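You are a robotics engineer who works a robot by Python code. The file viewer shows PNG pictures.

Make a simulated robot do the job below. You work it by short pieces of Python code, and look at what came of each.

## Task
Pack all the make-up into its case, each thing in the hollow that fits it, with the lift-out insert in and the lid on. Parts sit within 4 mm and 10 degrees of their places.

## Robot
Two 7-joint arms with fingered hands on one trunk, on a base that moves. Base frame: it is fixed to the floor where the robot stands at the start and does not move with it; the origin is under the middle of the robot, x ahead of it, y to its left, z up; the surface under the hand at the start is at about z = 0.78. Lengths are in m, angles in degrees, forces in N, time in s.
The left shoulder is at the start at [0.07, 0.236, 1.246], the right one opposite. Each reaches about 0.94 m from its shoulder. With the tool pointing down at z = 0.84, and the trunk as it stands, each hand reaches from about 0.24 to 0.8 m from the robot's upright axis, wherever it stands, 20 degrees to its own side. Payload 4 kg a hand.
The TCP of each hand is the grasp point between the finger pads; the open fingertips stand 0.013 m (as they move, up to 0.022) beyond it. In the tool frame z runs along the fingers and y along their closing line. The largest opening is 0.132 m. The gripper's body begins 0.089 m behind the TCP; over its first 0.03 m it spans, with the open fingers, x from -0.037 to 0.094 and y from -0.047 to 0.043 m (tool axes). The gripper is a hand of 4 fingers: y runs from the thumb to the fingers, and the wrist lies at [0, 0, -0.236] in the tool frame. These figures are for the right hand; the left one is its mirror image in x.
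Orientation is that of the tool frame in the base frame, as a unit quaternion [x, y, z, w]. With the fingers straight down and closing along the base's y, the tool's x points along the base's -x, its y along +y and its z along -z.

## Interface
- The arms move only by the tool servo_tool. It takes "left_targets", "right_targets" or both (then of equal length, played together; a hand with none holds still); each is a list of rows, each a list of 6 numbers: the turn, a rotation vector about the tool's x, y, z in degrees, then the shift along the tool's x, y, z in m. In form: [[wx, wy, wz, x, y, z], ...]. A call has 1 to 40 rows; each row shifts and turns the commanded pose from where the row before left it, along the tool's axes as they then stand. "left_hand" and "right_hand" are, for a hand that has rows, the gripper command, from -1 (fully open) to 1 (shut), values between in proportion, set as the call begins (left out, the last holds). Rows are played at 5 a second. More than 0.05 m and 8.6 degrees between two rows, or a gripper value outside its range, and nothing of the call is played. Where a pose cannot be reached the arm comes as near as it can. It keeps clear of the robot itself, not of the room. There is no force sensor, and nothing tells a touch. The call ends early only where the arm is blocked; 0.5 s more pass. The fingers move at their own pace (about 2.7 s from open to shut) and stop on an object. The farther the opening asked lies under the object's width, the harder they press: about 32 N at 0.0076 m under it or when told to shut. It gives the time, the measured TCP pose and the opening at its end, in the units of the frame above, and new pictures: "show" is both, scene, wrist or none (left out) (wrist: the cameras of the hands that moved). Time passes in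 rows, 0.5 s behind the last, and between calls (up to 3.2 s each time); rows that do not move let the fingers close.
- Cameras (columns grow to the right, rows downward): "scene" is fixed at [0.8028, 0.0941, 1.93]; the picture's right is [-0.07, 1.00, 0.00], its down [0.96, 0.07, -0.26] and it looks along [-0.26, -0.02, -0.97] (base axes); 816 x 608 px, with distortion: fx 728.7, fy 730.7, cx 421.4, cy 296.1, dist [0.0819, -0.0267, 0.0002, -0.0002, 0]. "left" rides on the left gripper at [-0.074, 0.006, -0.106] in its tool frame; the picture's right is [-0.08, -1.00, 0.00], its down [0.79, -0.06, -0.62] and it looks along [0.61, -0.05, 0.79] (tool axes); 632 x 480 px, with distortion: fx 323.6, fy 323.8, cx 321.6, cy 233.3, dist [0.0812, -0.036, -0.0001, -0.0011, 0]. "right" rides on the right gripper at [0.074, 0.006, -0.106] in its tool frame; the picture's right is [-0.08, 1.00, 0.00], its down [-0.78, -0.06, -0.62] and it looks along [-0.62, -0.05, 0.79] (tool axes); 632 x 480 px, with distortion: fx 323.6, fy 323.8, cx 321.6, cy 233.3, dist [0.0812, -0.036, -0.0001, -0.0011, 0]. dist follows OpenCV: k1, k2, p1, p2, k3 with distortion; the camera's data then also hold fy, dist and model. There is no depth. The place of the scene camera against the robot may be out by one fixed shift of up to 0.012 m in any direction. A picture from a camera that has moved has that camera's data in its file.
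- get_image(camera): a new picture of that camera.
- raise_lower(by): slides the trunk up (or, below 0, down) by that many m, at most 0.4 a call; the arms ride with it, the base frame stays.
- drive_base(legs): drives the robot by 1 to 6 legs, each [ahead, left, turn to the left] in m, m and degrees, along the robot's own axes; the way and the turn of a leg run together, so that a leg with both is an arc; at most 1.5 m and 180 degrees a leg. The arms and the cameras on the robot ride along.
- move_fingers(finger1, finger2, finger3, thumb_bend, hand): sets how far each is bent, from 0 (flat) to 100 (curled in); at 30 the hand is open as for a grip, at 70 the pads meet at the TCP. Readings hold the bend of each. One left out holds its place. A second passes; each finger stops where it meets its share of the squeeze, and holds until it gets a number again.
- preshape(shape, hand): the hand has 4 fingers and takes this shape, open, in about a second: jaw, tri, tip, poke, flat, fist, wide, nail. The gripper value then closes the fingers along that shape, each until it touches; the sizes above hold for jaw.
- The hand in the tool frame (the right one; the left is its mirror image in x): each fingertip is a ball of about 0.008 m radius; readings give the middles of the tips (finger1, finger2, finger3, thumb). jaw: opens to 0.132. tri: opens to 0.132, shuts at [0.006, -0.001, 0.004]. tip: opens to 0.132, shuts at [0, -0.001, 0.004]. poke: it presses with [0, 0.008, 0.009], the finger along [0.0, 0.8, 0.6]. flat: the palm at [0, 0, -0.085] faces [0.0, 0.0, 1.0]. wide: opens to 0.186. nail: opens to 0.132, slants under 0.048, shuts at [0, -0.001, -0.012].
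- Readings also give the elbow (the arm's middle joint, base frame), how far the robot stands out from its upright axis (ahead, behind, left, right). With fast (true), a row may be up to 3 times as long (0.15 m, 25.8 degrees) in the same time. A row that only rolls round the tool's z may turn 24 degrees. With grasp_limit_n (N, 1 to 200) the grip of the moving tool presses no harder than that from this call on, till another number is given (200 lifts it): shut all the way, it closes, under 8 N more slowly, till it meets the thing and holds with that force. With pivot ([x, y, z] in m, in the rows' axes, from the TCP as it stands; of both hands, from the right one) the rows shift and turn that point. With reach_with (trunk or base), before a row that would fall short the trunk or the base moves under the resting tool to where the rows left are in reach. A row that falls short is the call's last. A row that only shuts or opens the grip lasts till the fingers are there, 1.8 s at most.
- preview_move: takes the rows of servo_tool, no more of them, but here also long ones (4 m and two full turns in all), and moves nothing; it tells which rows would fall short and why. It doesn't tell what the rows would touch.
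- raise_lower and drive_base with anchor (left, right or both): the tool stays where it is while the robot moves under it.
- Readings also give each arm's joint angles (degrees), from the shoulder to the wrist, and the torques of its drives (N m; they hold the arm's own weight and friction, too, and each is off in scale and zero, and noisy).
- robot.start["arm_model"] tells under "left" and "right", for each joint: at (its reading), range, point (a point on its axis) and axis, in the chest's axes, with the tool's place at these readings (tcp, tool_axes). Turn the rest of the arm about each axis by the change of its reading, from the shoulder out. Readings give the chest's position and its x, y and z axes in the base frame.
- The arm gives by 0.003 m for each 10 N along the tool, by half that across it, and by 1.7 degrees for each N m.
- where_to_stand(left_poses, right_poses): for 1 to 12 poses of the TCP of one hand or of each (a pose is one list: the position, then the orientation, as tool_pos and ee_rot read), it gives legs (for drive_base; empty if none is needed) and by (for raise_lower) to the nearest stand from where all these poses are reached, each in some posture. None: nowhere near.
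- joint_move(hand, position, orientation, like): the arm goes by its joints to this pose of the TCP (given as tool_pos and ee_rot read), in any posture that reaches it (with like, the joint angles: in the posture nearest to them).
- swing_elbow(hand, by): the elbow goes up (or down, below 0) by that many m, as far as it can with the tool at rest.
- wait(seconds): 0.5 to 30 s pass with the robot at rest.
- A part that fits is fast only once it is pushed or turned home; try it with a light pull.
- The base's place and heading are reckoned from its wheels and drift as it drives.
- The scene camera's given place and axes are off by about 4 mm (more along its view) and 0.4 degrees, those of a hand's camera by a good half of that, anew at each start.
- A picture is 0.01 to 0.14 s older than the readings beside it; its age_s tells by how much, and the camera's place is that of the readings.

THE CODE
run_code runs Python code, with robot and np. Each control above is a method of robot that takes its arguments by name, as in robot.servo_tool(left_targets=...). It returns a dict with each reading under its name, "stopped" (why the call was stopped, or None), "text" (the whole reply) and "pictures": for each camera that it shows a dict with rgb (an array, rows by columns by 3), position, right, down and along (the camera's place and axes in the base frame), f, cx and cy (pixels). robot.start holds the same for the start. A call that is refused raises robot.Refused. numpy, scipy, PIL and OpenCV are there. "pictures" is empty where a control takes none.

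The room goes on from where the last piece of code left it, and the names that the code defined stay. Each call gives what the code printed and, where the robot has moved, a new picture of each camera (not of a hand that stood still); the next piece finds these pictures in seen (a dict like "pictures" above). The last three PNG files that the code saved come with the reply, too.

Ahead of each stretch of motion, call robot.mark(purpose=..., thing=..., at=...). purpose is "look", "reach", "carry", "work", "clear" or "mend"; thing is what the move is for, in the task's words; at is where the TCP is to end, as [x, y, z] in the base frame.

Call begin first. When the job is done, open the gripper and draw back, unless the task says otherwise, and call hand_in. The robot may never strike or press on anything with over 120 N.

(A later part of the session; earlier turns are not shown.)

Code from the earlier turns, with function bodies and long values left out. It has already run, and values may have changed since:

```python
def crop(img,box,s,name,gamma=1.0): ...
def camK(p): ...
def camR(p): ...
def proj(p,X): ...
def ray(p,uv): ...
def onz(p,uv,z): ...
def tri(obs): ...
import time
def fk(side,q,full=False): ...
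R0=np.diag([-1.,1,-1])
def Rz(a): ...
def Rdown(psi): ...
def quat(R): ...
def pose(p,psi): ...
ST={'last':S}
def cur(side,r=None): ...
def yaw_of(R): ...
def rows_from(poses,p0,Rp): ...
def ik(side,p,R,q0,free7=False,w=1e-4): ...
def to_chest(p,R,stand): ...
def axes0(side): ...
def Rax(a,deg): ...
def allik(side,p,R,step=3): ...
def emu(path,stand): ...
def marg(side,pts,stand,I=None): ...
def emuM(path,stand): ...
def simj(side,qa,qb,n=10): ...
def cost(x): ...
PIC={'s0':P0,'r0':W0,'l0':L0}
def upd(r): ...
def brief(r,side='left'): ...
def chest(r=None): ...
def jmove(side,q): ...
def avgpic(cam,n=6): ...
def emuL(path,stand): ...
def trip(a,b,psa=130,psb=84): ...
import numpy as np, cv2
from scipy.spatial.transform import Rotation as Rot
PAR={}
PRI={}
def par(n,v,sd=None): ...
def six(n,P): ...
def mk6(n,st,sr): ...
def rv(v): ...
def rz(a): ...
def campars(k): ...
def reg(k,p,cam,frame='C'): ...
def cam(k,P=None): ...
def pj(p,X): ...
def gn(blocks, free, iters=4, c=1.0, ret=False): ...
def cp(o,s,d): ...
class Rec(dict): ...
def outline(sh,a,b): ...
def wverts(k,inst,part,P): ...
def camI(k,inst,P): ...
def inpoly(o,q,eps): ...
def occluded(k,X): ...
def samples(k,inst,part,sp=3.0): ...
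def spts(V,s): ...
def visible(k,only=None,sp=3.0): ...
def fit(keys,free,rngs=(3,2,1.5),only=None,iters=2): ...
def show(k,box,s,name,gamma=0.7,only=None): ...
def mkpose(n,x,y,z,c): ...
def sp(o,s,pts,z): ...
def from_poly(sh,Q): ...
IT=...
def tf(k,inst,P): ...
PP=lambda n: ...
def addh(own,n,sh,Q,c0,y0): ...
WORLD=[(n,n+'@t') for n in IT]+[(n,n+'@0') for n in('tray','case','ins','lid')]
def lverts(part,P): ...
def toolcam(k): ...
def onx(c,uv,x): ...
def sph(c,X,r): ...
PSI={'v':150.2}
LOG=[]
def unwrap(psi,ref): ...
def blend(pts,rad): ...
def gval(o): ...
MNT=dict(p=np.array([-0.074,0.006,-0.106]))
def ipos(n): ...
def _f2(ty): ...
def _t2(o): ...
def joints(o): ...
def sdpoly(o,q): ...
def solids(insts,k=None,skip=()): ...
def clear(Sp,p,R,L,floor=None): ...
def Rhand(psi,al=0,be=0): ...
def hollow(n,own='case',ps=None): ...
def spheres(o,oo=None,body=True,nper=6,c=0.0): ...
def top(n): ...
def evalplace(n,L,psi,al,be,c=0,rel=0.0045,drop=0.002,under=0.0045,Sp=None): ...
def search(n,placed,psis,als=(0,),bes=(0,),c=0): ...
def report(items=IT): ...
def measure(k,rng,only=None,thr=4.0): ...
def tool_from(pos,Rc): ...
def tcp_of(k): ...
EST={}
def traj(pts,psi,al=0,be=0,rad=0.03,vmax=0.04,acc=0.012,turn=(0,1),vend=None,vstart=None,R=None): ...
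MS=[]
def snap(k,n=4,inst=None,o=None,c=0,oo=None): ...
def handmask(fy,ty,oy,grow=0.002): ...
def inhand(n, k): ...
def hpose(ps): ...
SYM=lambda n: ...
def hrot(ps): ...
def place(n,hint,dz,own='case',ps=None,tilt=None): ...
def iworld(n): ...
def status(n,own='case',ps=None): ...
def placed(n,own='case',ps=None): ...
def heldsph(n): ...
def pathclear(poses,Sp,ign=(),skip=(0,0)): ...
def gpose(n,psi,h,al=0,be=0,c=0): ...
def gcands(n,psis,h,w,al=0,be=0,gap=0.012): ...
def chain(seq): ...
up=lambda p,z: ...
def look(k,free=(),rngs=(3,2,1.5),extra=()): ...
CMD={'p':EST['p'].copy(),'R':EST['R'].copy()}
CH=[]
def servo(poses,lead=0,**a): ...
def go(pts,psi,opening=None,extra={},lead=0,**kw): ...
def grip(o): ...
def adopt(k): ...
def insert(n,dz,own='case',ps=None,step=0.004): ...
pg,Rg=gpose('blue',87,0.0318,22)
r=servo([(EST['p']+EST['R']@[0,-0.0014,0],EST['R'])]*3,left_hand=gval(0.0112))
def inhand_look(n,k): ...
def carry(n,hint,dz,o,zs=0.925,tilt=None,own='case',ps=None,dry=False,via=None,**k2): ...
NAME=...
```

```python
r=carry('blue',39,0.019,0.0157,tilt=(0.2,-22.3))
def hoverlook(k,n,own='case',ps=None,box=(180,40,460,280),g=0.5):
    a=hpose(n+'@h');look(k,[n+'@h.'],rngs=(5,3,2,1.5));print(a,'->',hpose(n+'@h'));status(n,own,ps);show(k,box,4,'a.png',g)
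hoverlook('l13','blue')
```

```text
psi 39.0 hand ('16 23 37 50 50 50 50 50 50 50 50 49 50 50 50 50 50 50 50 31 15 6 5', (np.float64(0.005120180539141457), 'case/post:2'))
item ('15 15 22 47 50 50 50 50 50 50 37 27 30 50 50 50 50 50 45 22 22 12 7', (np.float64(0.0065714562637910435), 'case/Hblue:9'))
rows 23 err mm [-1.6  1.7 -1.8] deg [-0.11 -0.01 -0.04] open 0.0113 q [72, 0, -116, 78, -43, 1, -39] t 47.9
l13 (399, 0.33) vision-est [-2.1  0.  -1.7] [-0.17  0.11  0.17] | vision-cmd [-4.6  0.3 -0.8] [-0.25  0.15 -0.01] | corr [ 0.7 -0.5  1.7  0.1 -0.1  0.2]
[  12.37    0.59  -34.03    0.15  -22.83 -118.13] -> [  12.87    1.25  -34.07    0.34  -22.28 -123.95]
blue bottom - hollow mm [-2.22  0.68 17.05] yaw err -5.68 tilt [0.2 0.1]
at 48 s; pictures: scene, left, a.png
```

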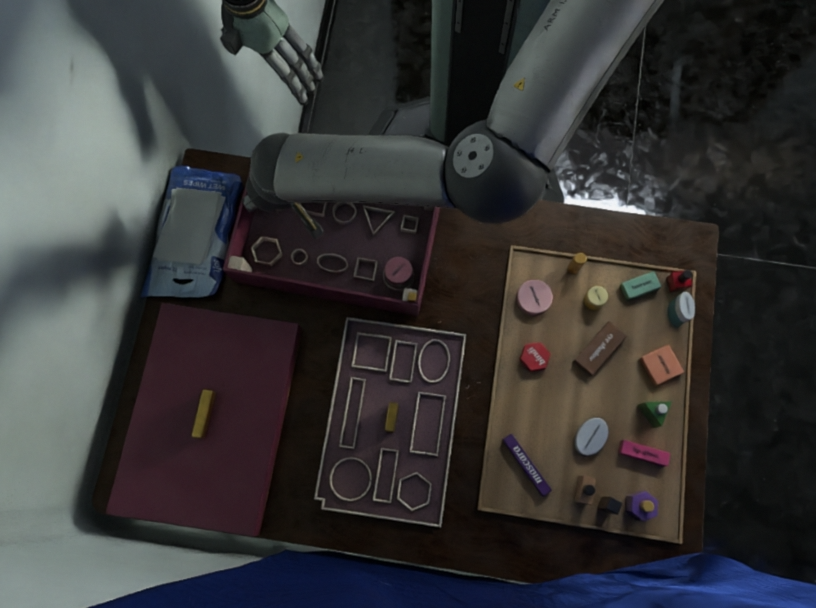

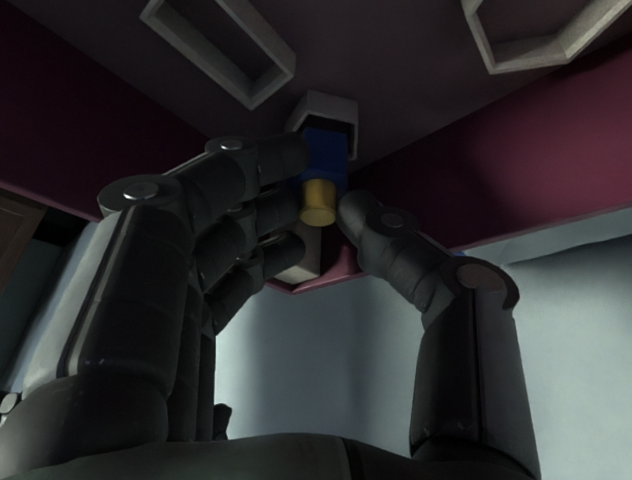

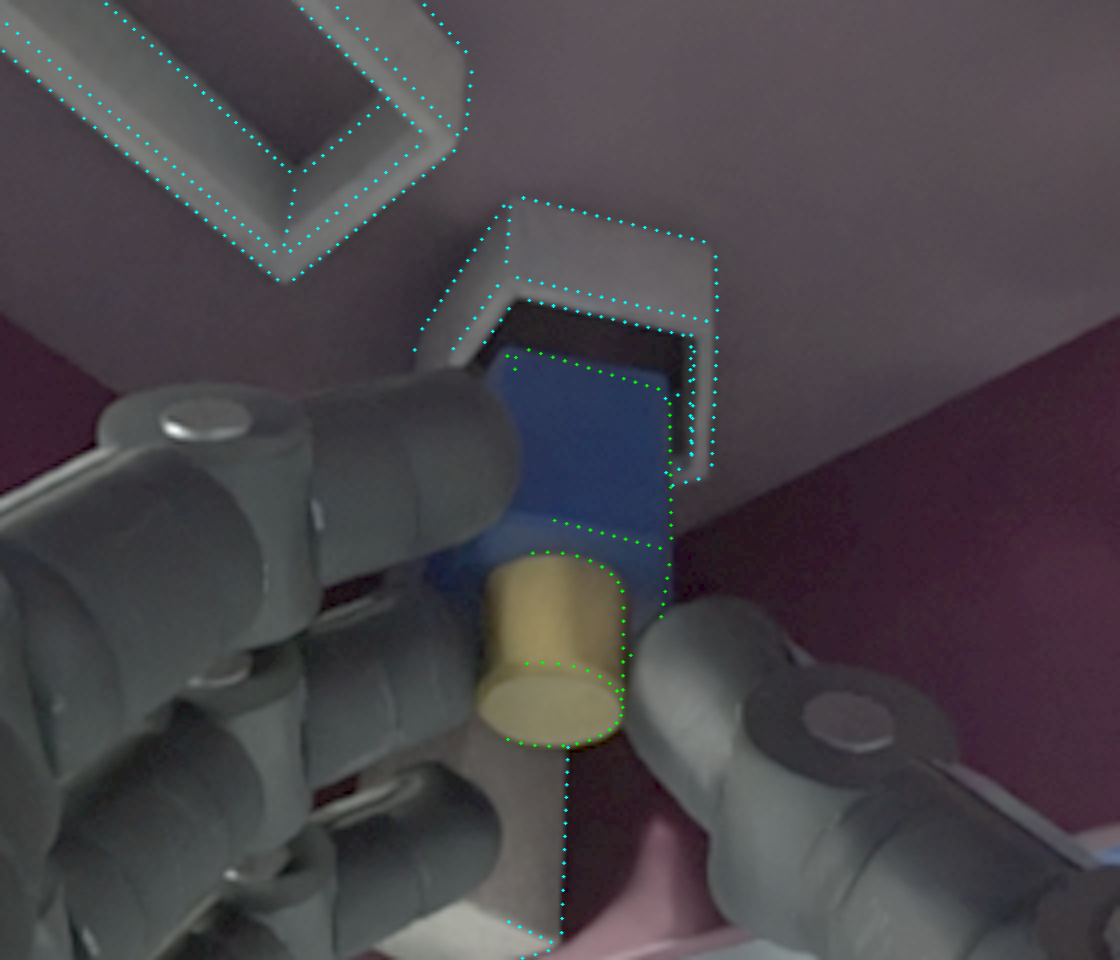

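```python
src7=r'''
def samples(k,inst,part,sp=3.0):
    V=wverts(k,inst,part,PAR);c=camI(k,inst,PAR);th=part[2](PAR)[7];n=len(V)//(4 if th else 2)
    uv=pj(c,V);out=[];dep=(V-c['position'])@c['R'][2];h,w=PIC[k]['rgb'].shape[:2]
    if dep.max()<0.02 or(n>10 and dep.min()<0.02):return np.zeros((0,4))
    if dep.min()>0.02 and(uv[:,0].max()<0 or uv[:,0].min()>w or uv[:,1].max()<0 or uv[:,1].min()>h):return np.zeros((0,4))
    for base,sg in([(0,1),(2*n,-1)] if th else[(0,1)]):
        T=V[base:base+n];up=T[0]-V[base+n];nr=np.cross(np.roll(T,-1,0)-T,up)*sg
        vis=((c['position']-T)*nr).sum(1)>0
        E=[]
        for i in range(n):
            j=(i+1)%n
            E.append((base+i,base+j,0 if not vis[i] else 1))
            if vis[i]:E.append((base+n+i,base+n+j,2))
            if vis[i]!=vis[i-1]:E.append((base+i,base+n+i,3))
            elif vis[i] and n<10:E.append((base+i,base+n+i,4))
        for a,b,ty in E:
            L=np.linalg.norm(uv[a]-uv[b])
            if n>10 and ty<3:
                m=int(max(1,round(L/sp)))
                if L<sp*0.5 and a%2:continue
                ts=(np.arange(m)+.5)/m
            elif L>120 or min(dep[a],dep[b])<0.02:
                t=np.linspace(0.01,0.99,200);X=V[a]+np.outer(t,V[b]-V[a]);q=pj(c,X);xc=(X-c['position'])@c['R'].T
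                ok=(xc[:,2]>0.02)&(np.hypot(xc[:,0],xc[:,1])<1.25*xc[:,2])&(q[:,0]>4)&(q[:,0]<w-5)&(q[:,1]>4)&(q[:,1]<h-5)
                if ok.sum()<2:continue
                s=np.r_[0,np.cumsum(np.linalg.norm(np.diff(q[ok],axis=0),axis=1))];m=int(min(40,max(1,s[-1]/sp)))
                ts=np.interp((np.arange(m)+.5)/m*s[-1],s,t[ok])
            else:
                if L<4:continue
                m=int(min(40,max(1,(L-3)/sp)));ts=(1.5+(L-3)*(np.arange(m)+.5)/m)/L
            out+=[(a,b,t,ty) for t in ts]
    return np.array(out).reshape(-1,4)
def prep(k):
    p=PIC[k];img=p.get('rgbf',p['rgb']).astype(np.float32)
    img=cv2.GaussianBlur(img,(0,0),0.6);loc=cv2.GaussianBlur(img.mean(2),(0,0),12)
    p['img']=(255*(img/255)**0.7)*np.clip((70/(loc+4))**0.55,0.9,2.6)[...,None]
'''
exec(src7)
_reg=reg
def reg(k,p,cam,frame='C'):_reg(k,p,cam,frame);prep(k)
for k in PIC:
    if 'img' in PIC[k]:prep(k)
print(ST['last']['left_fingertips'])
ps='blue@h'
for s_,v in zip(('.x','.y','.z','.a','.b','.c'),(0.0128,0.0006,-0.0345,0.15,-22.8,-118.1)):PAR[ps+s_]=v
PRI[ps+'.c']=(-118,2)
print(fit(['l13'],lambda n:n.startswith('l13.') or n.startswith(ps),rngs=(3,3,2,1.5))[1:]);adopt('l13');print(hpose(ps));status('blue')
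c=show('l13',(0,0,632,330),2,'b.png',0.5);c=show('l13',(250,70,400,250),6,'a.png',0.45)
```

```text
[[-0.0234, 0.0116, 0.0055], [0.0, 0.0137, 0.0039], [0.0225, 0.0109, 0.0048], [-0.0001, -0.0175, 0.0039]]
(552, 0.3)
vision-est [-2.1 -0.  -1.8] [-0.2   0.07  0.19] | vision-cmd [-4.7  0.2 -0.9] [-0.28  0.11  0.01] | corr [ 0.6 -0.5  1.8  0.  -0.1  0.1]
[  13.36    0.47  -33.94    0.51  -22.66 -117.37]
blue bottom - hollow mm [-1.37  0.34 16.87] yaw err 0.89 tilt [-0.  -0.3]
at 48 s; pictures: b.png, a.png
```

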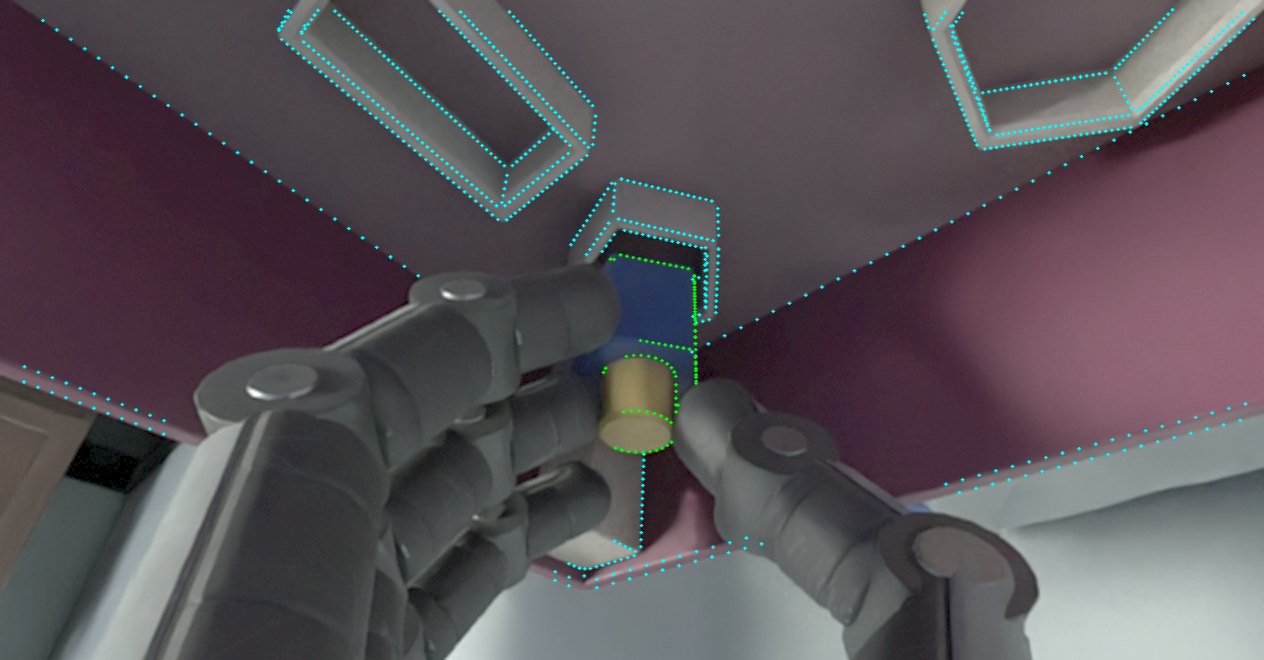

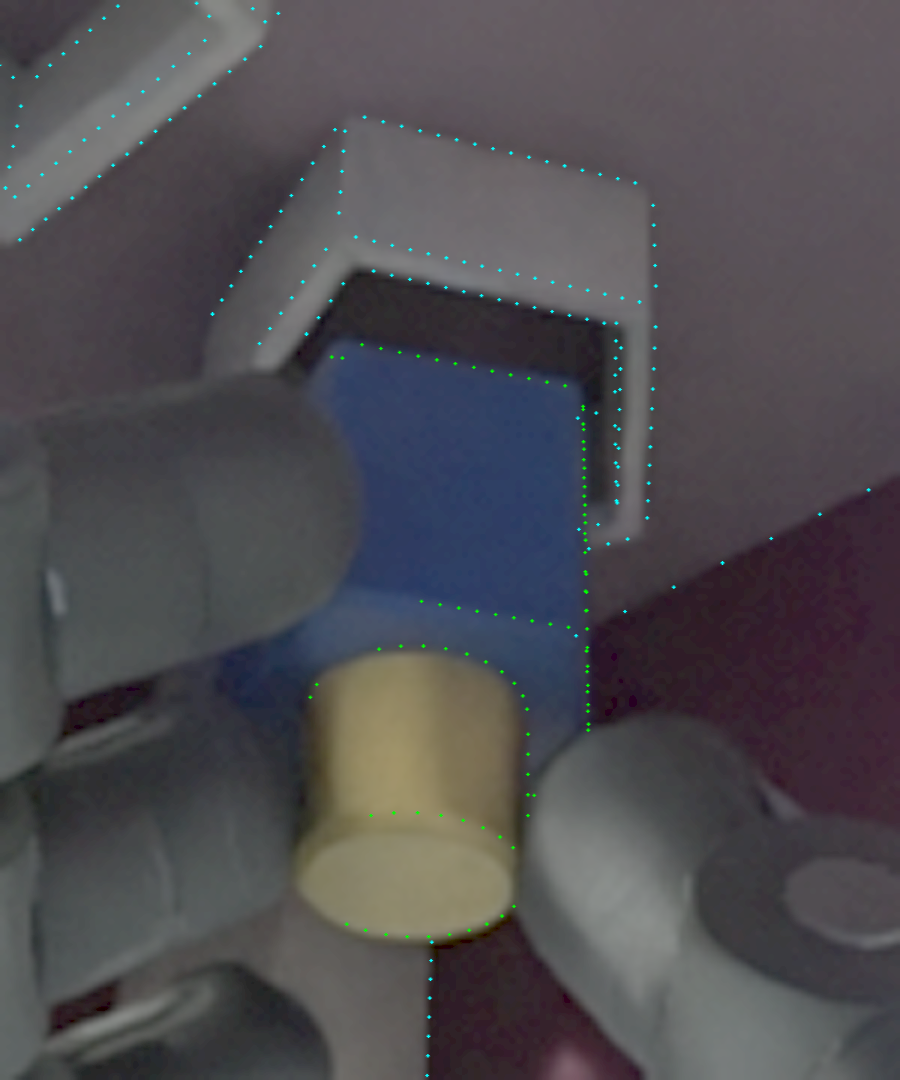

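```python
r=insert('blue',0.0012)
hoverlook('l14','blue',box=(220,60,420,260))
```

```text
rows 6 err mm [2.8 2.  0.9] deg [ 0.13 -0.02 -0.36] open 0.0113 q [71, -1, -117, 75, -42, 3, -42] t 49.4
l14 (583, 0.37) vision-est [ 1.4 -0.2  1.6] [ 0.06  0.03 -0.04] | vision-cmd [-3.3 -0.1  0.7] [-0.21  0.14 -0.04] | corr [-0.3  0.8  1.1  0.  -0.   0.1]
[  13.36    0.47  -33.94    0.51  -22.66 -117.37] -> [  12.7     0.08  -34.08   -1.72  -22.64 -117.95]
blue bottom - hollow mm [ 1.12 -0.88  2.94] yaw err -0.21 tilt [-1.3  1.4]
at 49 s; pictures: scene, left, a.png
```

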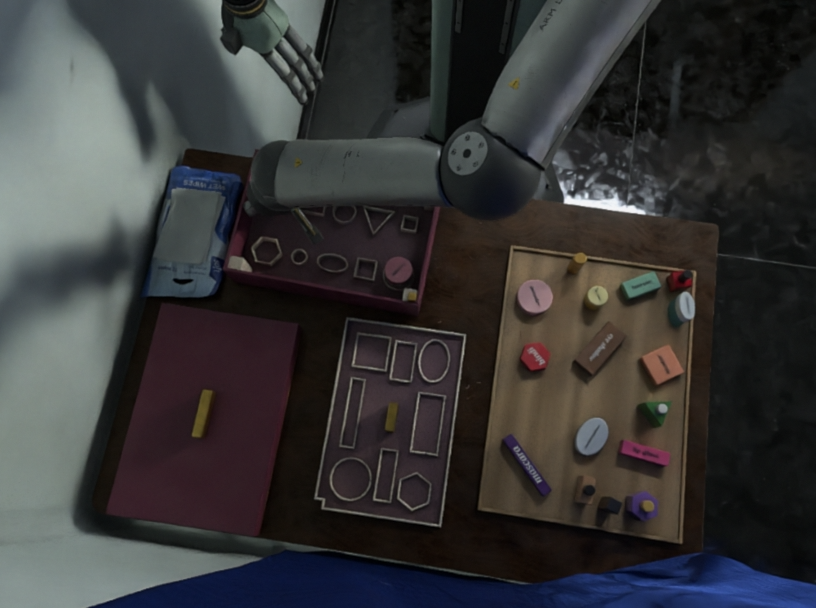

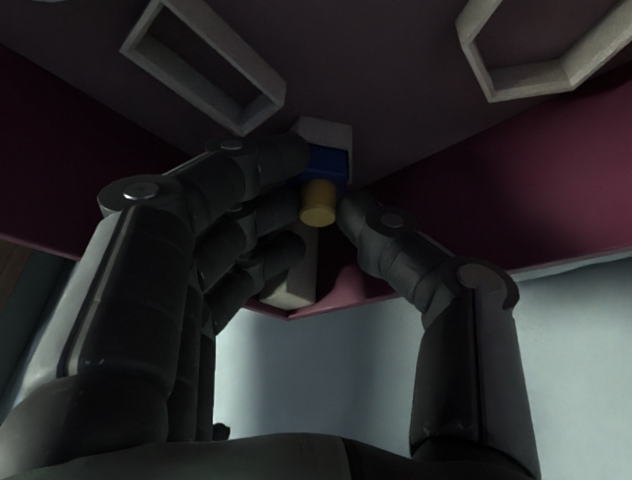

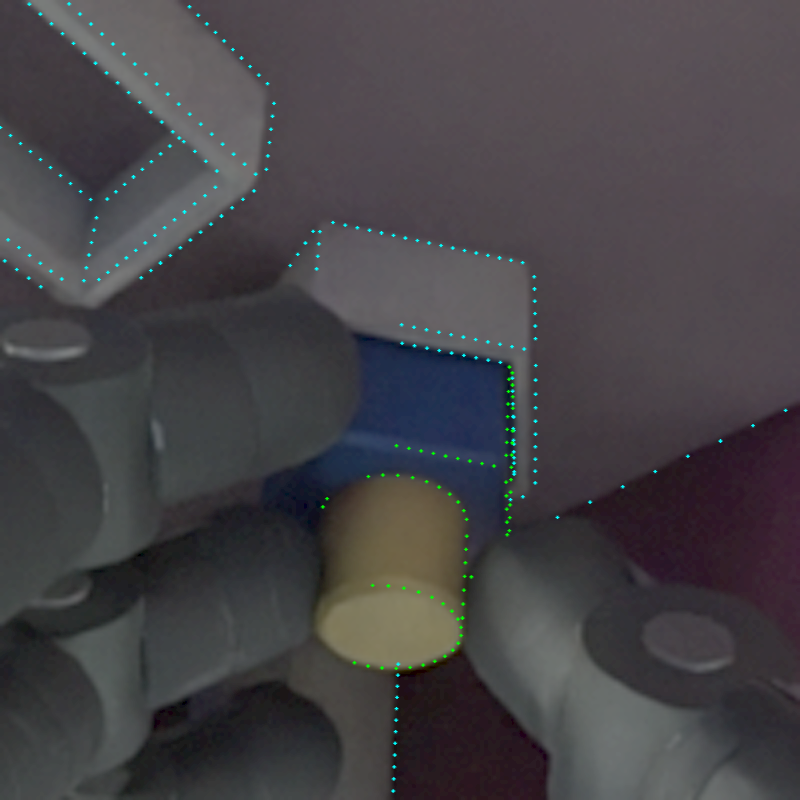

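```python
print([(k,(PIC[k]['possd']*1000).round(2).tolist()) for k in('l7','l10','l13','l14')]);print(np.mean(MS,0).round(4),np.std(MS,0).round(4))
gcands('balm',[-10,5,20,35,50],0.0245,0.0316)
print(search('balm',['cream','blue'],range(-30,40,5))[:6])
pg,Rg=gpose('balm',15,0.0245);pp=hollow('balm')[0]+[0,0,0.029]
print(chain([(up(EST['p'],0.92),39,22,0),(up(pg,0.90),15,0,0),(pg,15,0,0),(up(pg,0.92),15,0,0),(up(pp,0.92),-3,0,0),(pp,-3,0,0)]))
```

```text
[('l7', [0.0, 0.0, 0.0]), ('l10', [0.0, 0.0, 0.0]), ('l13', [0.0, 0.0, 0.0]), ('l14', [0.0, 0.0, 0.0])]
[-0.073   0.0055 -0.1065 -0.0765  0.0046  0.0229] [0.0009 0.0005 0.0005 0.0447 0.0501 0.0794]
balm -10 others 4.2 eye/body:0 | self 5.5 balm/body:1 | outer closed 7.5
balm 5 others 7.7 hair/body:2 | self 5.3 balm/body:1 | outer closed 7.3
balm 20 others 11.4 hair/body:1 | self 5.2 balm/body:1 | outer closed 7.3
balm 35 others 8.9 hair/body:0 | self 5.5 balm/body:1 | outer closed 7.5
balm 50 others 6.6 hair/body:0 | self 5.3 balm/body:1 | outer closed 7.3
[(7.4, 5, 0, 0, 'case/Hbalm:1'), (7.3, 0, 0, 0, 'case/Hbalm:1'), (7.3, -10, 0, 0, 'case/Hbalm:1'), (7.2, -5, 0, 0, 'case/Hbalm:1'), (6.6, -15, 0, 0, 'case/Htri:2'), (6.2, -20, 0, 0, 'case/Htri:2')]
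every row is in reach
at 49 s; pictures: scene
```

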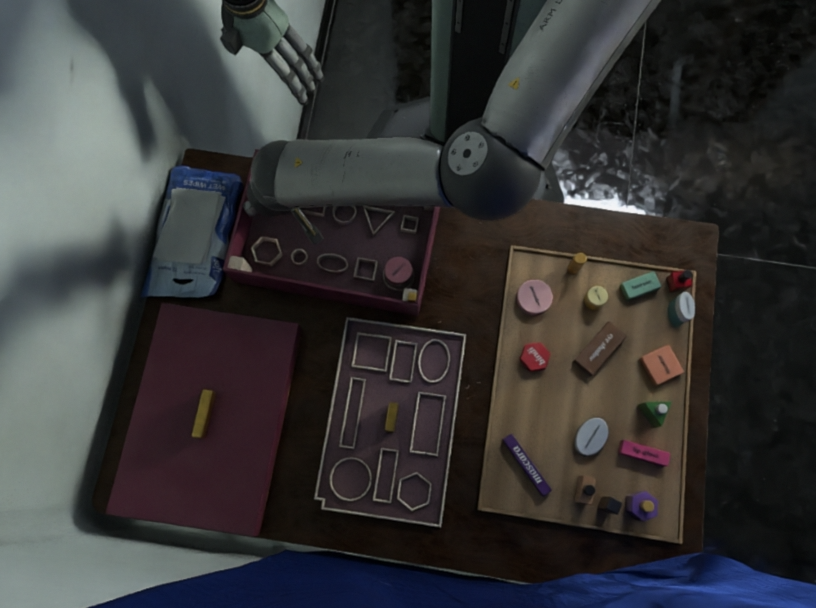

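```python
look('l15');status('blue')
placed('blue')
MNT['p']=np.array([-0.0737,0.0056,-0.1063]);PINCH=np.array([0,-0.0005,0.0045])
old=EST['p'].copy();PIC['l15']['tcp']=tool_from(PIC['l15']['position'],PIC['l15']['R0']);EST['p'],EST['R']=tcp_of('l15');CMD['p']+=EST['p']-old
for k in('l14','l15'):PIC[k]['skip']=True
TC=toolcam('l15')
def fetch(n,psi,h,rel,al=0,be=0,dh=0.045,zs=0.92,sink=0.001,dry=False,o=None,**k2):
    pg,Rg=gpose(n,psi,h,al,be);hv=pg+[0,0,dh]
    kw=dict(al=al,be=be,rad=[(0.04,0.08),(0.08,0.03)],turn=(0.06,-0.02),vstart=(0.012,0.012));kw.update(k2)
    pts=[up(EST['p'],zs),up(pg,max(hv[2]+0.02,0.905)),hv]
    poses=traj(pts,psi,**kw)[0];print(pathclear(poses,spheres(rel)))
    if dry:return
    t=robot.preview_move(left_targets=rows_from(poses,EST['p'],EST['R']))['text']
    if not t.startswith('every row'):raise RuntimeError(t)
    robot.mark(purpose='reach',thing=NAME[n],at=pg.round(3).tolist())
    r=servo(poses);PSI['v']=psi;return r
def release(n,rel,sink=0.001):
    robot.mark(purpose='clear',thing=NAME[n],at=(EST['p']-[0,0,sink]).round(3).tolist())
    r=servo([(EST['p']-[0,0,sink],EST['R'])]*2,left_hand=gval(rel));print(np.array(r['left_fingertips'])[:,1].round(4).tolist());return r
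fetch('balm',18,0.0245,0.022,dry=True)
```

```text
l15 (647, 0.46) vision-est [0.  0.1 0. ] [-0.   -0.01 -0.01] | vision-cmd [-3.3  0.   0.7] [-0.22  0.13 -0.05] | corr [-0.3  0.8  1.   0.  -0.   0.1]
blue bottom - hollow mm [ 1.16 -0.8   2.95] yaw err -0.22 tilt [-1.3  1.4]
('3 7 12 33 50 50 50 50 50 43 47 50 50 50 50 50 46 44 37 31', (np.float64(0.0027337656193549015), 'blue/cap:1'))
at 49 s; pictures: none, as the robot has not moved
```

```python
r=release('blue',0.022,0.0018)
r=fetch('balm',18,0.0245,0.022)
look('l16',['balm@t.']);print(ipos('balm'))
c=show('l16',(100,0,560,330),2,'a.png',0.6)
```

```text
rows 2 err mm [ 2.5  0.9 -1.2] deg [ 0.14 -0.12 -0.04] open 0.0159 q [71, -1, -117, 74, -42, 3, -42] t 50.3
[0.0139, 0.016, 0.0131, -0.0181]
('3 6 11 31 50 50 50 50 50 43 47 50 50 50 50 50 46 44 37 31', (np.float64(0.002665121550922609), 'blue/cap:1'))
rows 20 err mm [2.9 0.2 1.1] deg [-0.11 -0.02  0.19] open 0.022 q [78, 77, -124, 118, -48, -23, -104] t 55.3
l16 (859, 0.33) vision-est [1.5 2.1 0.8] [-0.01 -0.04  0.18] | vision-cmd [-1.3  2.1 -0.8] [-0.23  0.09  0.13] | corr [-0.2 -0.   1.3  0.  -0.   0. ]
[0.48920906 0.33909386 0.78855896]
at 55 s; pictures: scene, left, a.png
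```

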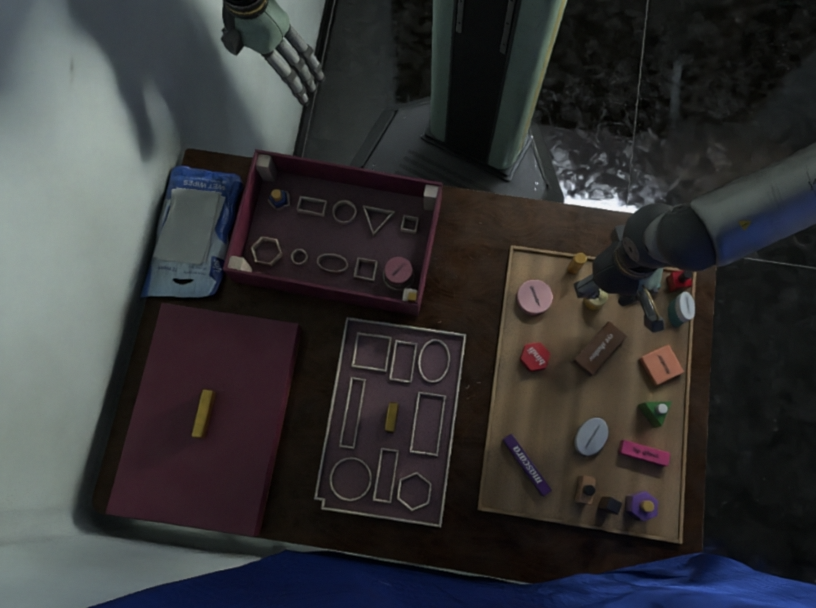

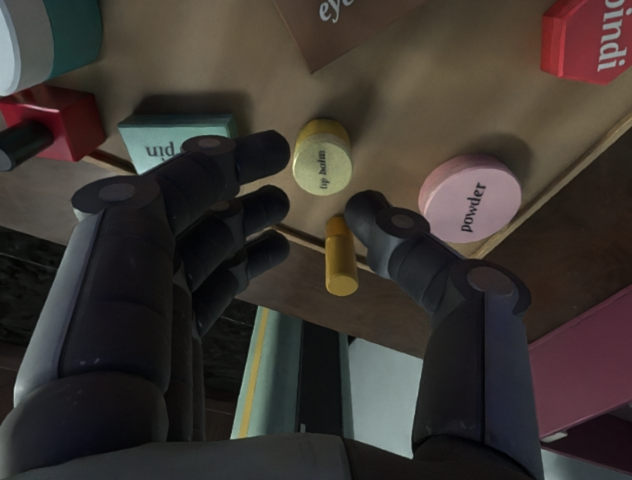

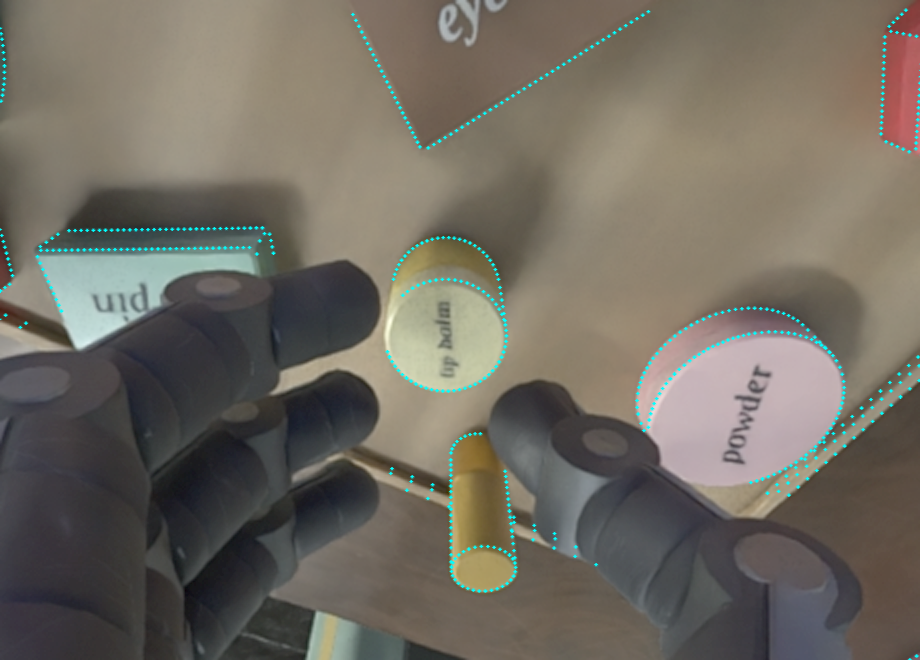

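```python
def descend(n,k,psi,h,o,al=0,be=0,lead=0,box=(180,60,460,300)):
    pg,Rg=gpose(n,psi,h,al,be)
    r=go([up(pg,EST['p'][2]-0.012),pg],psi,al=al,be=be,rad=0.008,opening=o,acc=0.007,lead=lead)
    look(k,[n+'@t.']);e=EST['R'].T@(ipos(n)+[0,0,h]-EST['p'])-PINCH
    print('pinch off mm',(e*1000).round(1),np.array(r['left_fingertips'])[:,1].round(4).tolist());return e
def pinch(n,k,w,e,sq=0.0045,box=(200,80,440,290)):
    robot.mark(purpose='reach',thing=NAME[n],at=EST['p'].round(3).tolist())
    d=np.array([e[0],e[1],0]) if np.hypot(e[0],e[1])>0.0009 else np.zeros(3)
    ps_=[(EST['p']+EST['R']@d,EST['R'])]
    r=servo(ps_*(3 if d.any() else 1),left_hand=gval(w-sq));print(np.array(r['left_fingertips'])[:,1].round(4).tolist())
    inhand_look(n,k);show(k,box,4,'a.png',0.6)
e=descend('balm','l17',18,0.0245,0.044,lead=2)
if np.abs(e).max()<0.003:pinch('balm','l18',0.0316,e)
```

```text
rows 8 err mm [ 2.   0.5 -0.6] deg [ 0.13 -0.1  -0.28] open 0.0428 q [72, 72, -126, 112, -41, -23, -106] t 57.9
l17 (352, 0.46) vision-est [1.6 0.3 1.1] [ 0.1  -0.03 -0.18] | vision-cmd [0.3 2.3 0.3] [-0.13  0.06 -0.06] | corr [-0.2  0.2  1.  -0.   0.   0.1]
pinch off mm [ 1.6 -0.   1.1] [0.0284, 0.0298, 0.03, -0.0311]
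rows 3 err mm [-0.9 -0.8 -1.4] deg [-0.06 -0.2  -0.1 ] open 0.028 q [72, 72, -126, 112, -40, -24, -106] t 59.0
[0.0208, 0.0231, 0.0201, -0.0219]
l18 (557, 0.42) vision-est [-1.8 -1.6 -0.8] [-0.06 -0.06 -0.  ] | vision-cmd [-1.4  0.7 -0.5] [-0.19 -0.   -0.06] | corr [-0.7  1.3  1.2 -0.   0.1  0.1]
in hand [  0.95   0.47 -29.42  -0.01   0.03 -17.77] -> [  2.53   0.69 -29.61  -0.41  -2.47 -17.77]
at 59 s; pictures: scene, left, a.png
```

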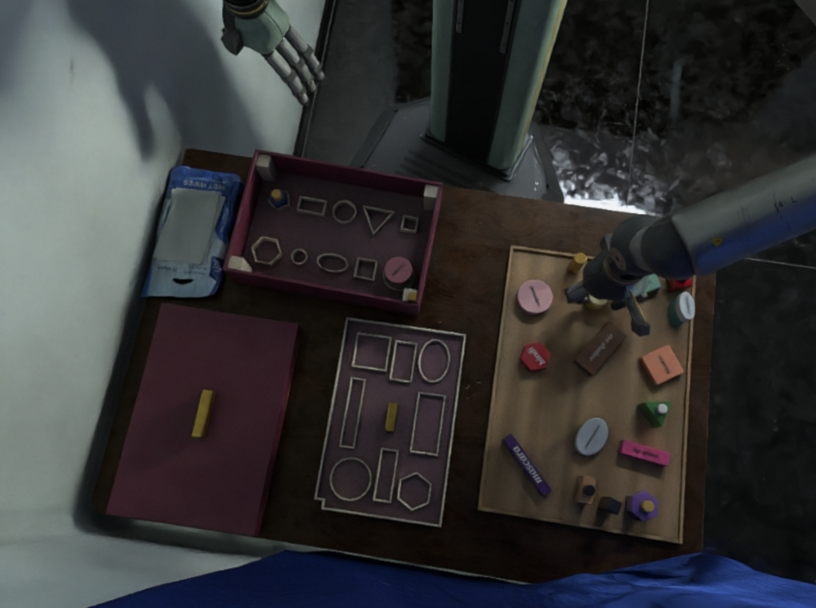

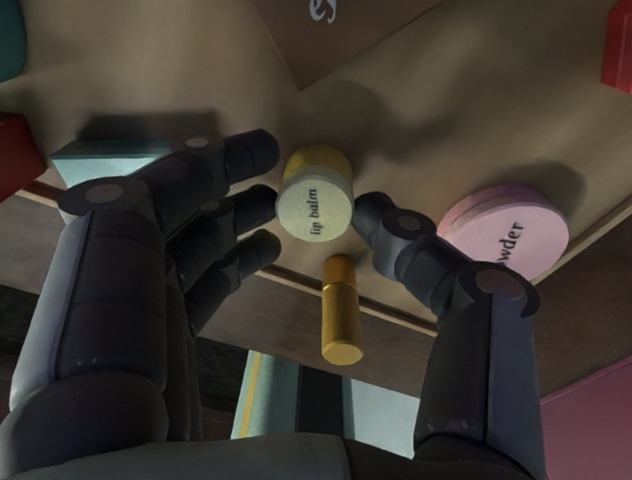

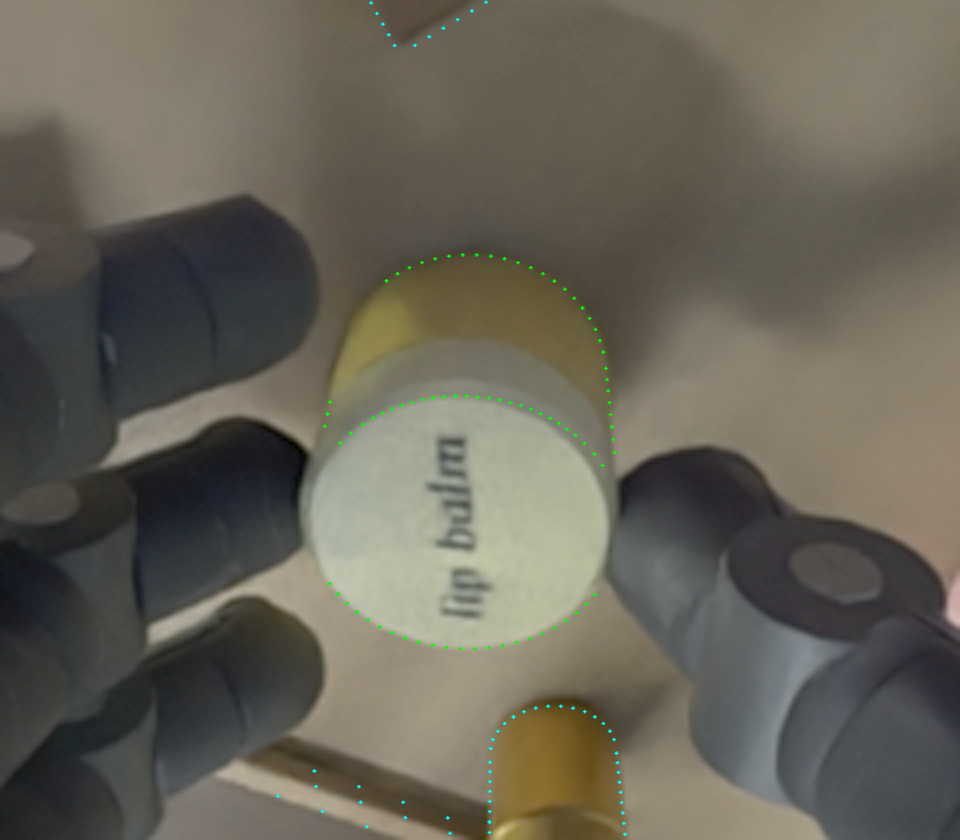

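```python
def worldonly(k):return [i[1] for i in PIC[k]['inst'] if '@h' not in i[1]]
def gfit(keys,free=lambda n:True,rngs=(2.5,2,1.5,1.5)):
    for rng in rngs:
        B=[b for k in keys for b in measure(k,rng,worldonly(k))]
        used=set(n for b in B for n in b[1]);fr=[n for n in PAR if n in used and free(n)]
        sd=gn(B,fr,2,c=max(0.4,rng/4),ret=True)
    r=np.concatenate([b[0](PAR) for b in B]);return sd,len(r),round(float(np.median(np.abs(r))),2)
KEYS=['s1','r0','r1','r2','r3','l2','l3','l4','l5','l7','l8','l9','l10','l11','l12','l13','l14','l16','l17','l18']
t0=time.time();sd,n_,m_=gfit(KEYS);print(n_,m_,time.time()-t0)
report(['balm','lip','hair','powder','eye','oval','gloss','polish','teal'])
for k in KEYS[5:]:print(k,(six(k,PAR)*[1e3,1e3,1e3,1,1,1]).round(2),[round(float(sd[k+s]*1000),2) for s in('.x','.y','.z')])
```

```text
27278 0.28 50.544628620147705
scene [-0.0101 -0.0045  0.002   0.3194 -0.0385 -0.5069] [0.0016, 0.0018, 0.0009, 0.0862, 0.0777, 0.0424]
left [ 0.0029  0.0005 -0.0018 -0.0991  0.4083  0.071 ] [0.0003, 0.0005, 0.0005, 0.027, 0.0387, 0.0358]
right [ 0.0017  0.0028 -0.0003 -0.0244 -0.0726 -0.1258] [0.0006, 0.0007, 0.0006, 0.0519, 0.0663, 0.0644]
{'A.x': -0.0006, 'A.y': -0.0002, 'A.c': -0.1061, 'B.x': 0.0008, 'B.y': -0.0003, 'B.c': -0.1242, 'ZT': 0.7885, 'Z0': 0.7842}
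case {'@0.x': 0.4139, '@0.y': -0.0798, '@0.c': -7.2465, ':a1': 0.0977, ':b1': 0.1477, ':t': 0.0048, ':h': 0.0689, ':zf': 0.0055, ':hr': 0.0126, ':tr': 0.0022, ':p': 0.0104, ':hp': 0.0648, ':k': 0.0057, ':hk': 0.0811, ':kg': 0.0003}
ins {'@0.x': 0.6988, '@0.y': 0.0292, '@0.c': -4.5464, ':a1': 0.1434, ':b1': 0.0935, ':t': 0.0031, ':h': 0.01, ':zf': 0.0004, ':hr': 0.0065, ':tr': 0.0027, ':ha': 0.0214, ':hb': 0.0063, ':hh': 0.0339}
   balm c [0.4903, 0.3384] 0.0 a,b 15.7 None h 29.8 None cap None | H -44.9 -0.1 0.0 17.4 None
    lip c [0.4393, 0.3058] -0.0 a,b 9.4 None h 55.1 None cap None | H 44.8 -55.0 0.0 10.8 None
   hair r [0.4642, 0.4107] 114.0 a,b 28.0 13.9 h 15.5 None cap None | H -90.2 4.1 0.0 29.2 15.1
 powder c [0.4939, 0.2426] -0.0 a,b 27.8 None h 15.8 None cap None | H 97.9 -47.9 0.0 28.9 None
    eye r [0.5697, 0.3469] -39.1 a,b 42.1 18.0 h 14.6 None cap None | H -0.1 56.1 0.0 43.6 19.0
   oval e [0.7066, 0.3339] -31.9 a,b 30.8 20.9 h 13.9 None cap None | H -98.2 52.0 0.0 32.2 21.9
  gloss r [0.7245, 0.4115] 78.0 a,b 35.4 9.1 h 19.9 None cap None | H 85.0 4.0 0.0 36.4 11.1
 polish r [0.4543, 0.4693] 103.1 a,b 12.9 None h 28.5 53.4 cap 6.6 | H 45.0 54.7 0.0 14.4 None
   teal e [0.5043, 0.4672] 7.4 a,b 22.2 11.3 h 53.6 None cap None | H 44.8 -0.0 90.0 23.5 12.8
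l2 [ 0.24 -0.32 -0.43 -0.02  0.02 -0.04] [0.49, 0.44, 0.41]
l3 [ 0.23  0.63  0.11  0.04  0.01 -0.1 ] [0.39, 0.33, 0.3]
l4 [ 0.77 -0.07  0.44 -0.07 -0.05 -0.02] [0.27, 0.25, 0.22]
l5 [ 0.04  0.16 -0.71 -0.01  0.02  0.01] [0.25, 0.24, 0.21]
l7 [-0.25  0.05 -0.81  0.1   0.07 -0.04] [0.26, 0.23, 0.21]
l8 [ 0.37  0.83  0.36  0.01 -0.    0.05] [0.25, 0.22, 0.21]
l9 [ 0.09  1.22 -0.25 -0.03 -0.02 -0.  ] [0.25, 0.22, 0.22]
l10 [-0.32 -0.36 -0.08 -0.01  0.04 -0.01] [0.26, 0.23, 0.25]
l11 [-0.15 -0.89  0.53 -0.04  0.02  0.06] [0.25, 0.23, 0.24]
l12 [-0.28 -0.71 -0.75 -0.03 -0.01  0.03] [0.25, 0.23, 0.24]
l13 [ 0.24 -0.8   0.7   0.01 -0.04  0.06] [0.34, 0.26, 0.31]
l14 [-0.45  0.58  0.19  0.03 -0.01  0.02] [0.33, 0.26, 0.31]
l16 [ 0.04 -0.77  0.28  0.03 -0.06 -0.07] [0.32, 0.29, 0.26]
l17 [ 0.18 -0.22  0.12  0.    0.01  0.05] [0.32, 0.3, 0.27]
l18 [-0.48  0.73  0.14 -0.03  0.07  0.01] [0.32, 0.28, 0.25]
at 59 s; pictures: none, as the robot has not moved
```

```python
SDR=0.05;TC=toolcam('l18')
def refit_hand(n,k,sdt=1.0):
    ps=inhand(n,k);PRI[ps+'.a']=(PAR[ps+'.a'],sdt);PRI[ps+'.b']=(PAR[ps+'.b'],sdt);PRI[ps+'.z']=(PAR[ps+'.z'],0.0003);a=hpose(ps)
    if IT.get(n,'r')[0]!='c':PRI[ps+'.c']=(PAR[ps+'.c'],3)
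    q=fit([k],lambda m:m.startswith(ps),rngs=(5,3,2,1.5),only=[ps]);print(q[1:],'in hand',a,'->',hpose(ps))
refit_hand('balm','l18');adopt('l18')
r=carry('balm',0,0.02,0.0316,tilt=(0,0))
hoverlook('l19','balm')
```

```text
(62, 0.32) in hand [  1.82  -0.11 -29.86   0.04   0.09 -17.76] -> [  1.79   0.4  -29.85  -0.19  -0.48 -17.76]
vision-est [-0.6 -1.4 -0.3] [-0.11 -0.07 -0.05] | vision-cmd [-0.3  0.9  0. ] [-0.24 -0.01 -0.11] | corr [-0.5  0.7  0.1 -0.   0.1  0. ]
psi 0.0 hand ('17 24 34 41 50 50 50 50 50 50 50 50 50 50 50 27 17 14 13', (np.float64(0.01310765516570962), 'case/wall:2'))
item ('25 25 29 34 40 50 50 50 50 50 42 42 50 50 49 37 27 13 7', (np.float64(0.007342735633715261), 'case/Hbalm:9'))
rows 19 err mm [-0.8 -0.5 -3.3] deg [ 0.   -0.11 -0.11] open 0.0257 q [73, 0, -118, 92, -62, -18, -64] t 63.3
l19 (1180, 0.37) vision-est [-1.5 -1.3 -2.2] [-0.09 -0.18 -0.05] | vision-cmd [-2.7 -0.1 -0.5] [-0.32 -0.18 -0.16] | corr [-0.  -0.3  0.9 -0.  -0.   0. ]
[  1.79   0.4  -29.85  -0.19  -0.48 -17.76] -> [  2.71   0.81 -29.73  -0.75   0.52 -17.76]
balm bottom - hollow mm [-0.51 -0.9  17.9 ] yaw err -0.0 tilt [0.3 0.8]
at 63 s; pictures: scene, left, a.png
```

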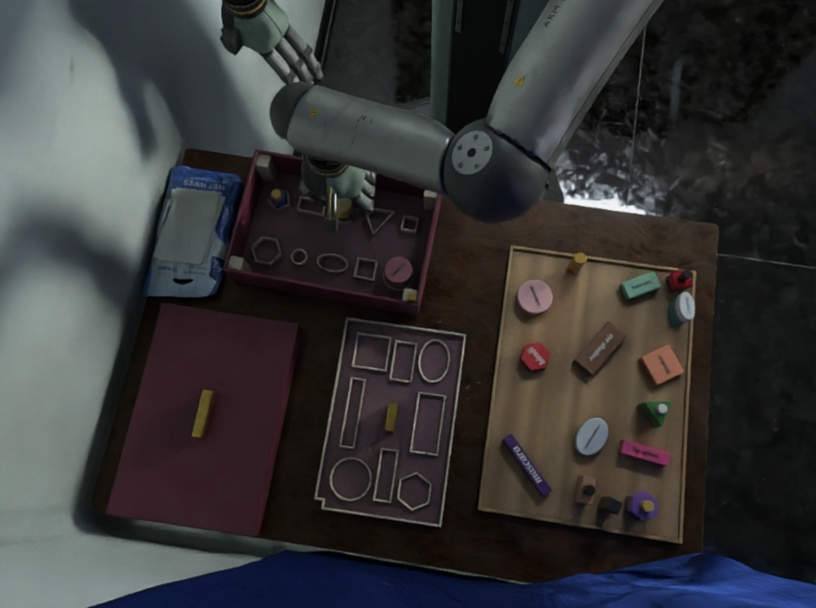

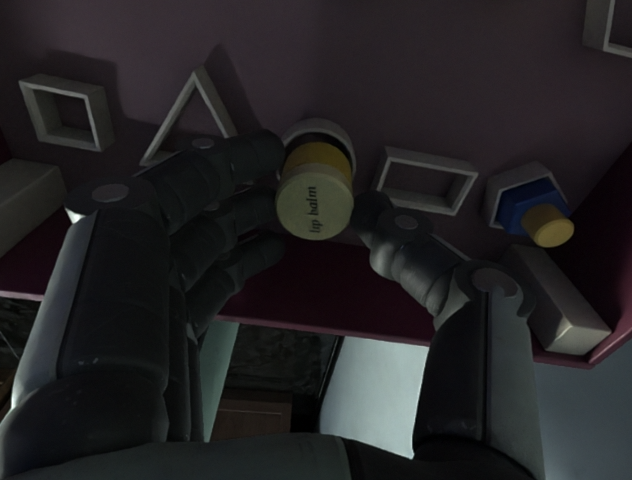

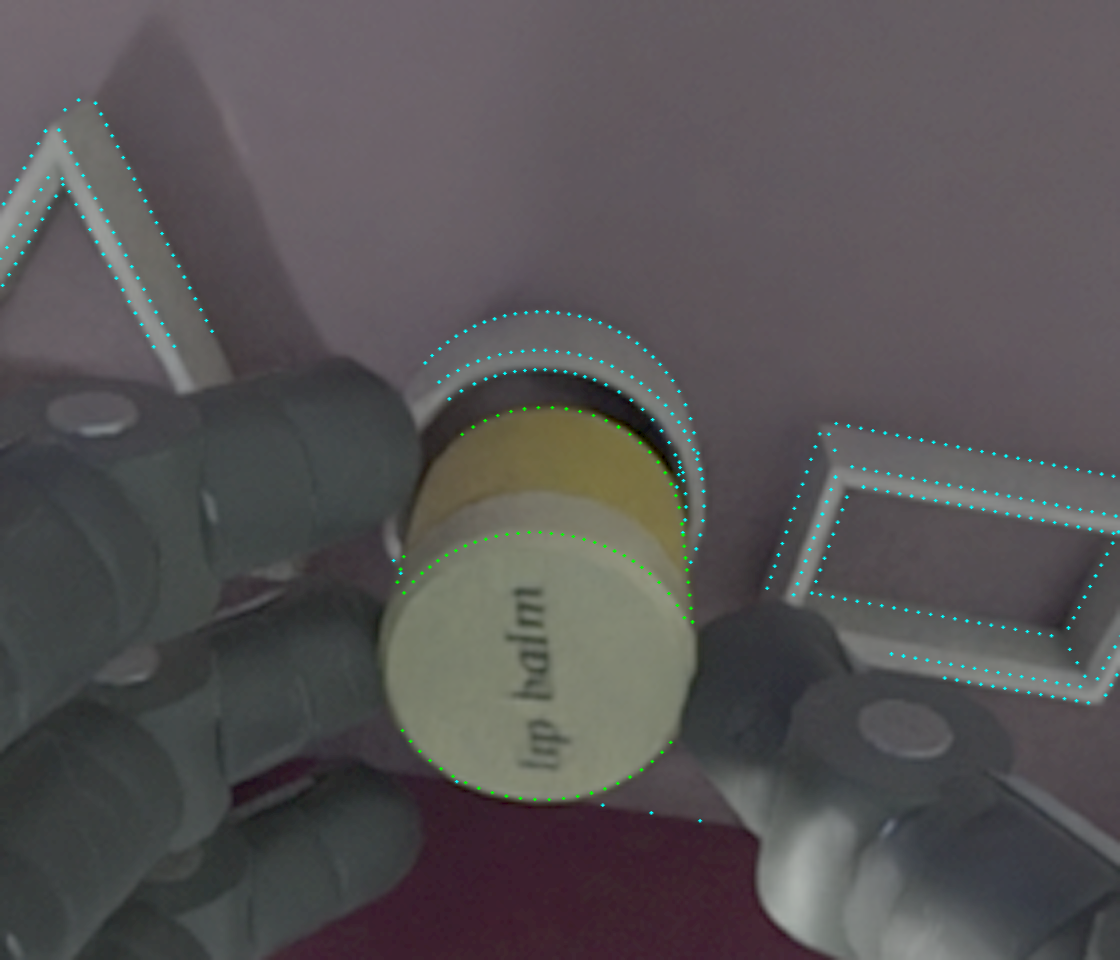

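```python
r=insert('balm',0.001)
hoverlook('l20','balm',box=(220,90,420,270))
```

```text
rows 7 err mm [1.8 2.6 0.8] deg [-0.03  0.06 -0.07] open 0.027 q [72, 0, -119, 90, -61, -18, -66] t 65.6
l20 (1004, 0.38) vision-est [0.6 2.1 0.8] [ 0.01 -0.02 -0.01] | vision-cmd [-2.   2.   0.3] [-0.31 -0.21 -0.16] | corr [ 0.4  0.2  0.8  0.  -0.1  0.1]
[  2.71   0.81 -29.73  -0.75   0.52 -17.76] -> [  2.43  -0.65 -29.76  -0.48   1.11 -17.76]
balm bottom - hollow mm [0.33 0.68 1.79] yaw err 0.0 tilt [0.9 0.6]
at 66 s; pictures: scene, left, a.png
```

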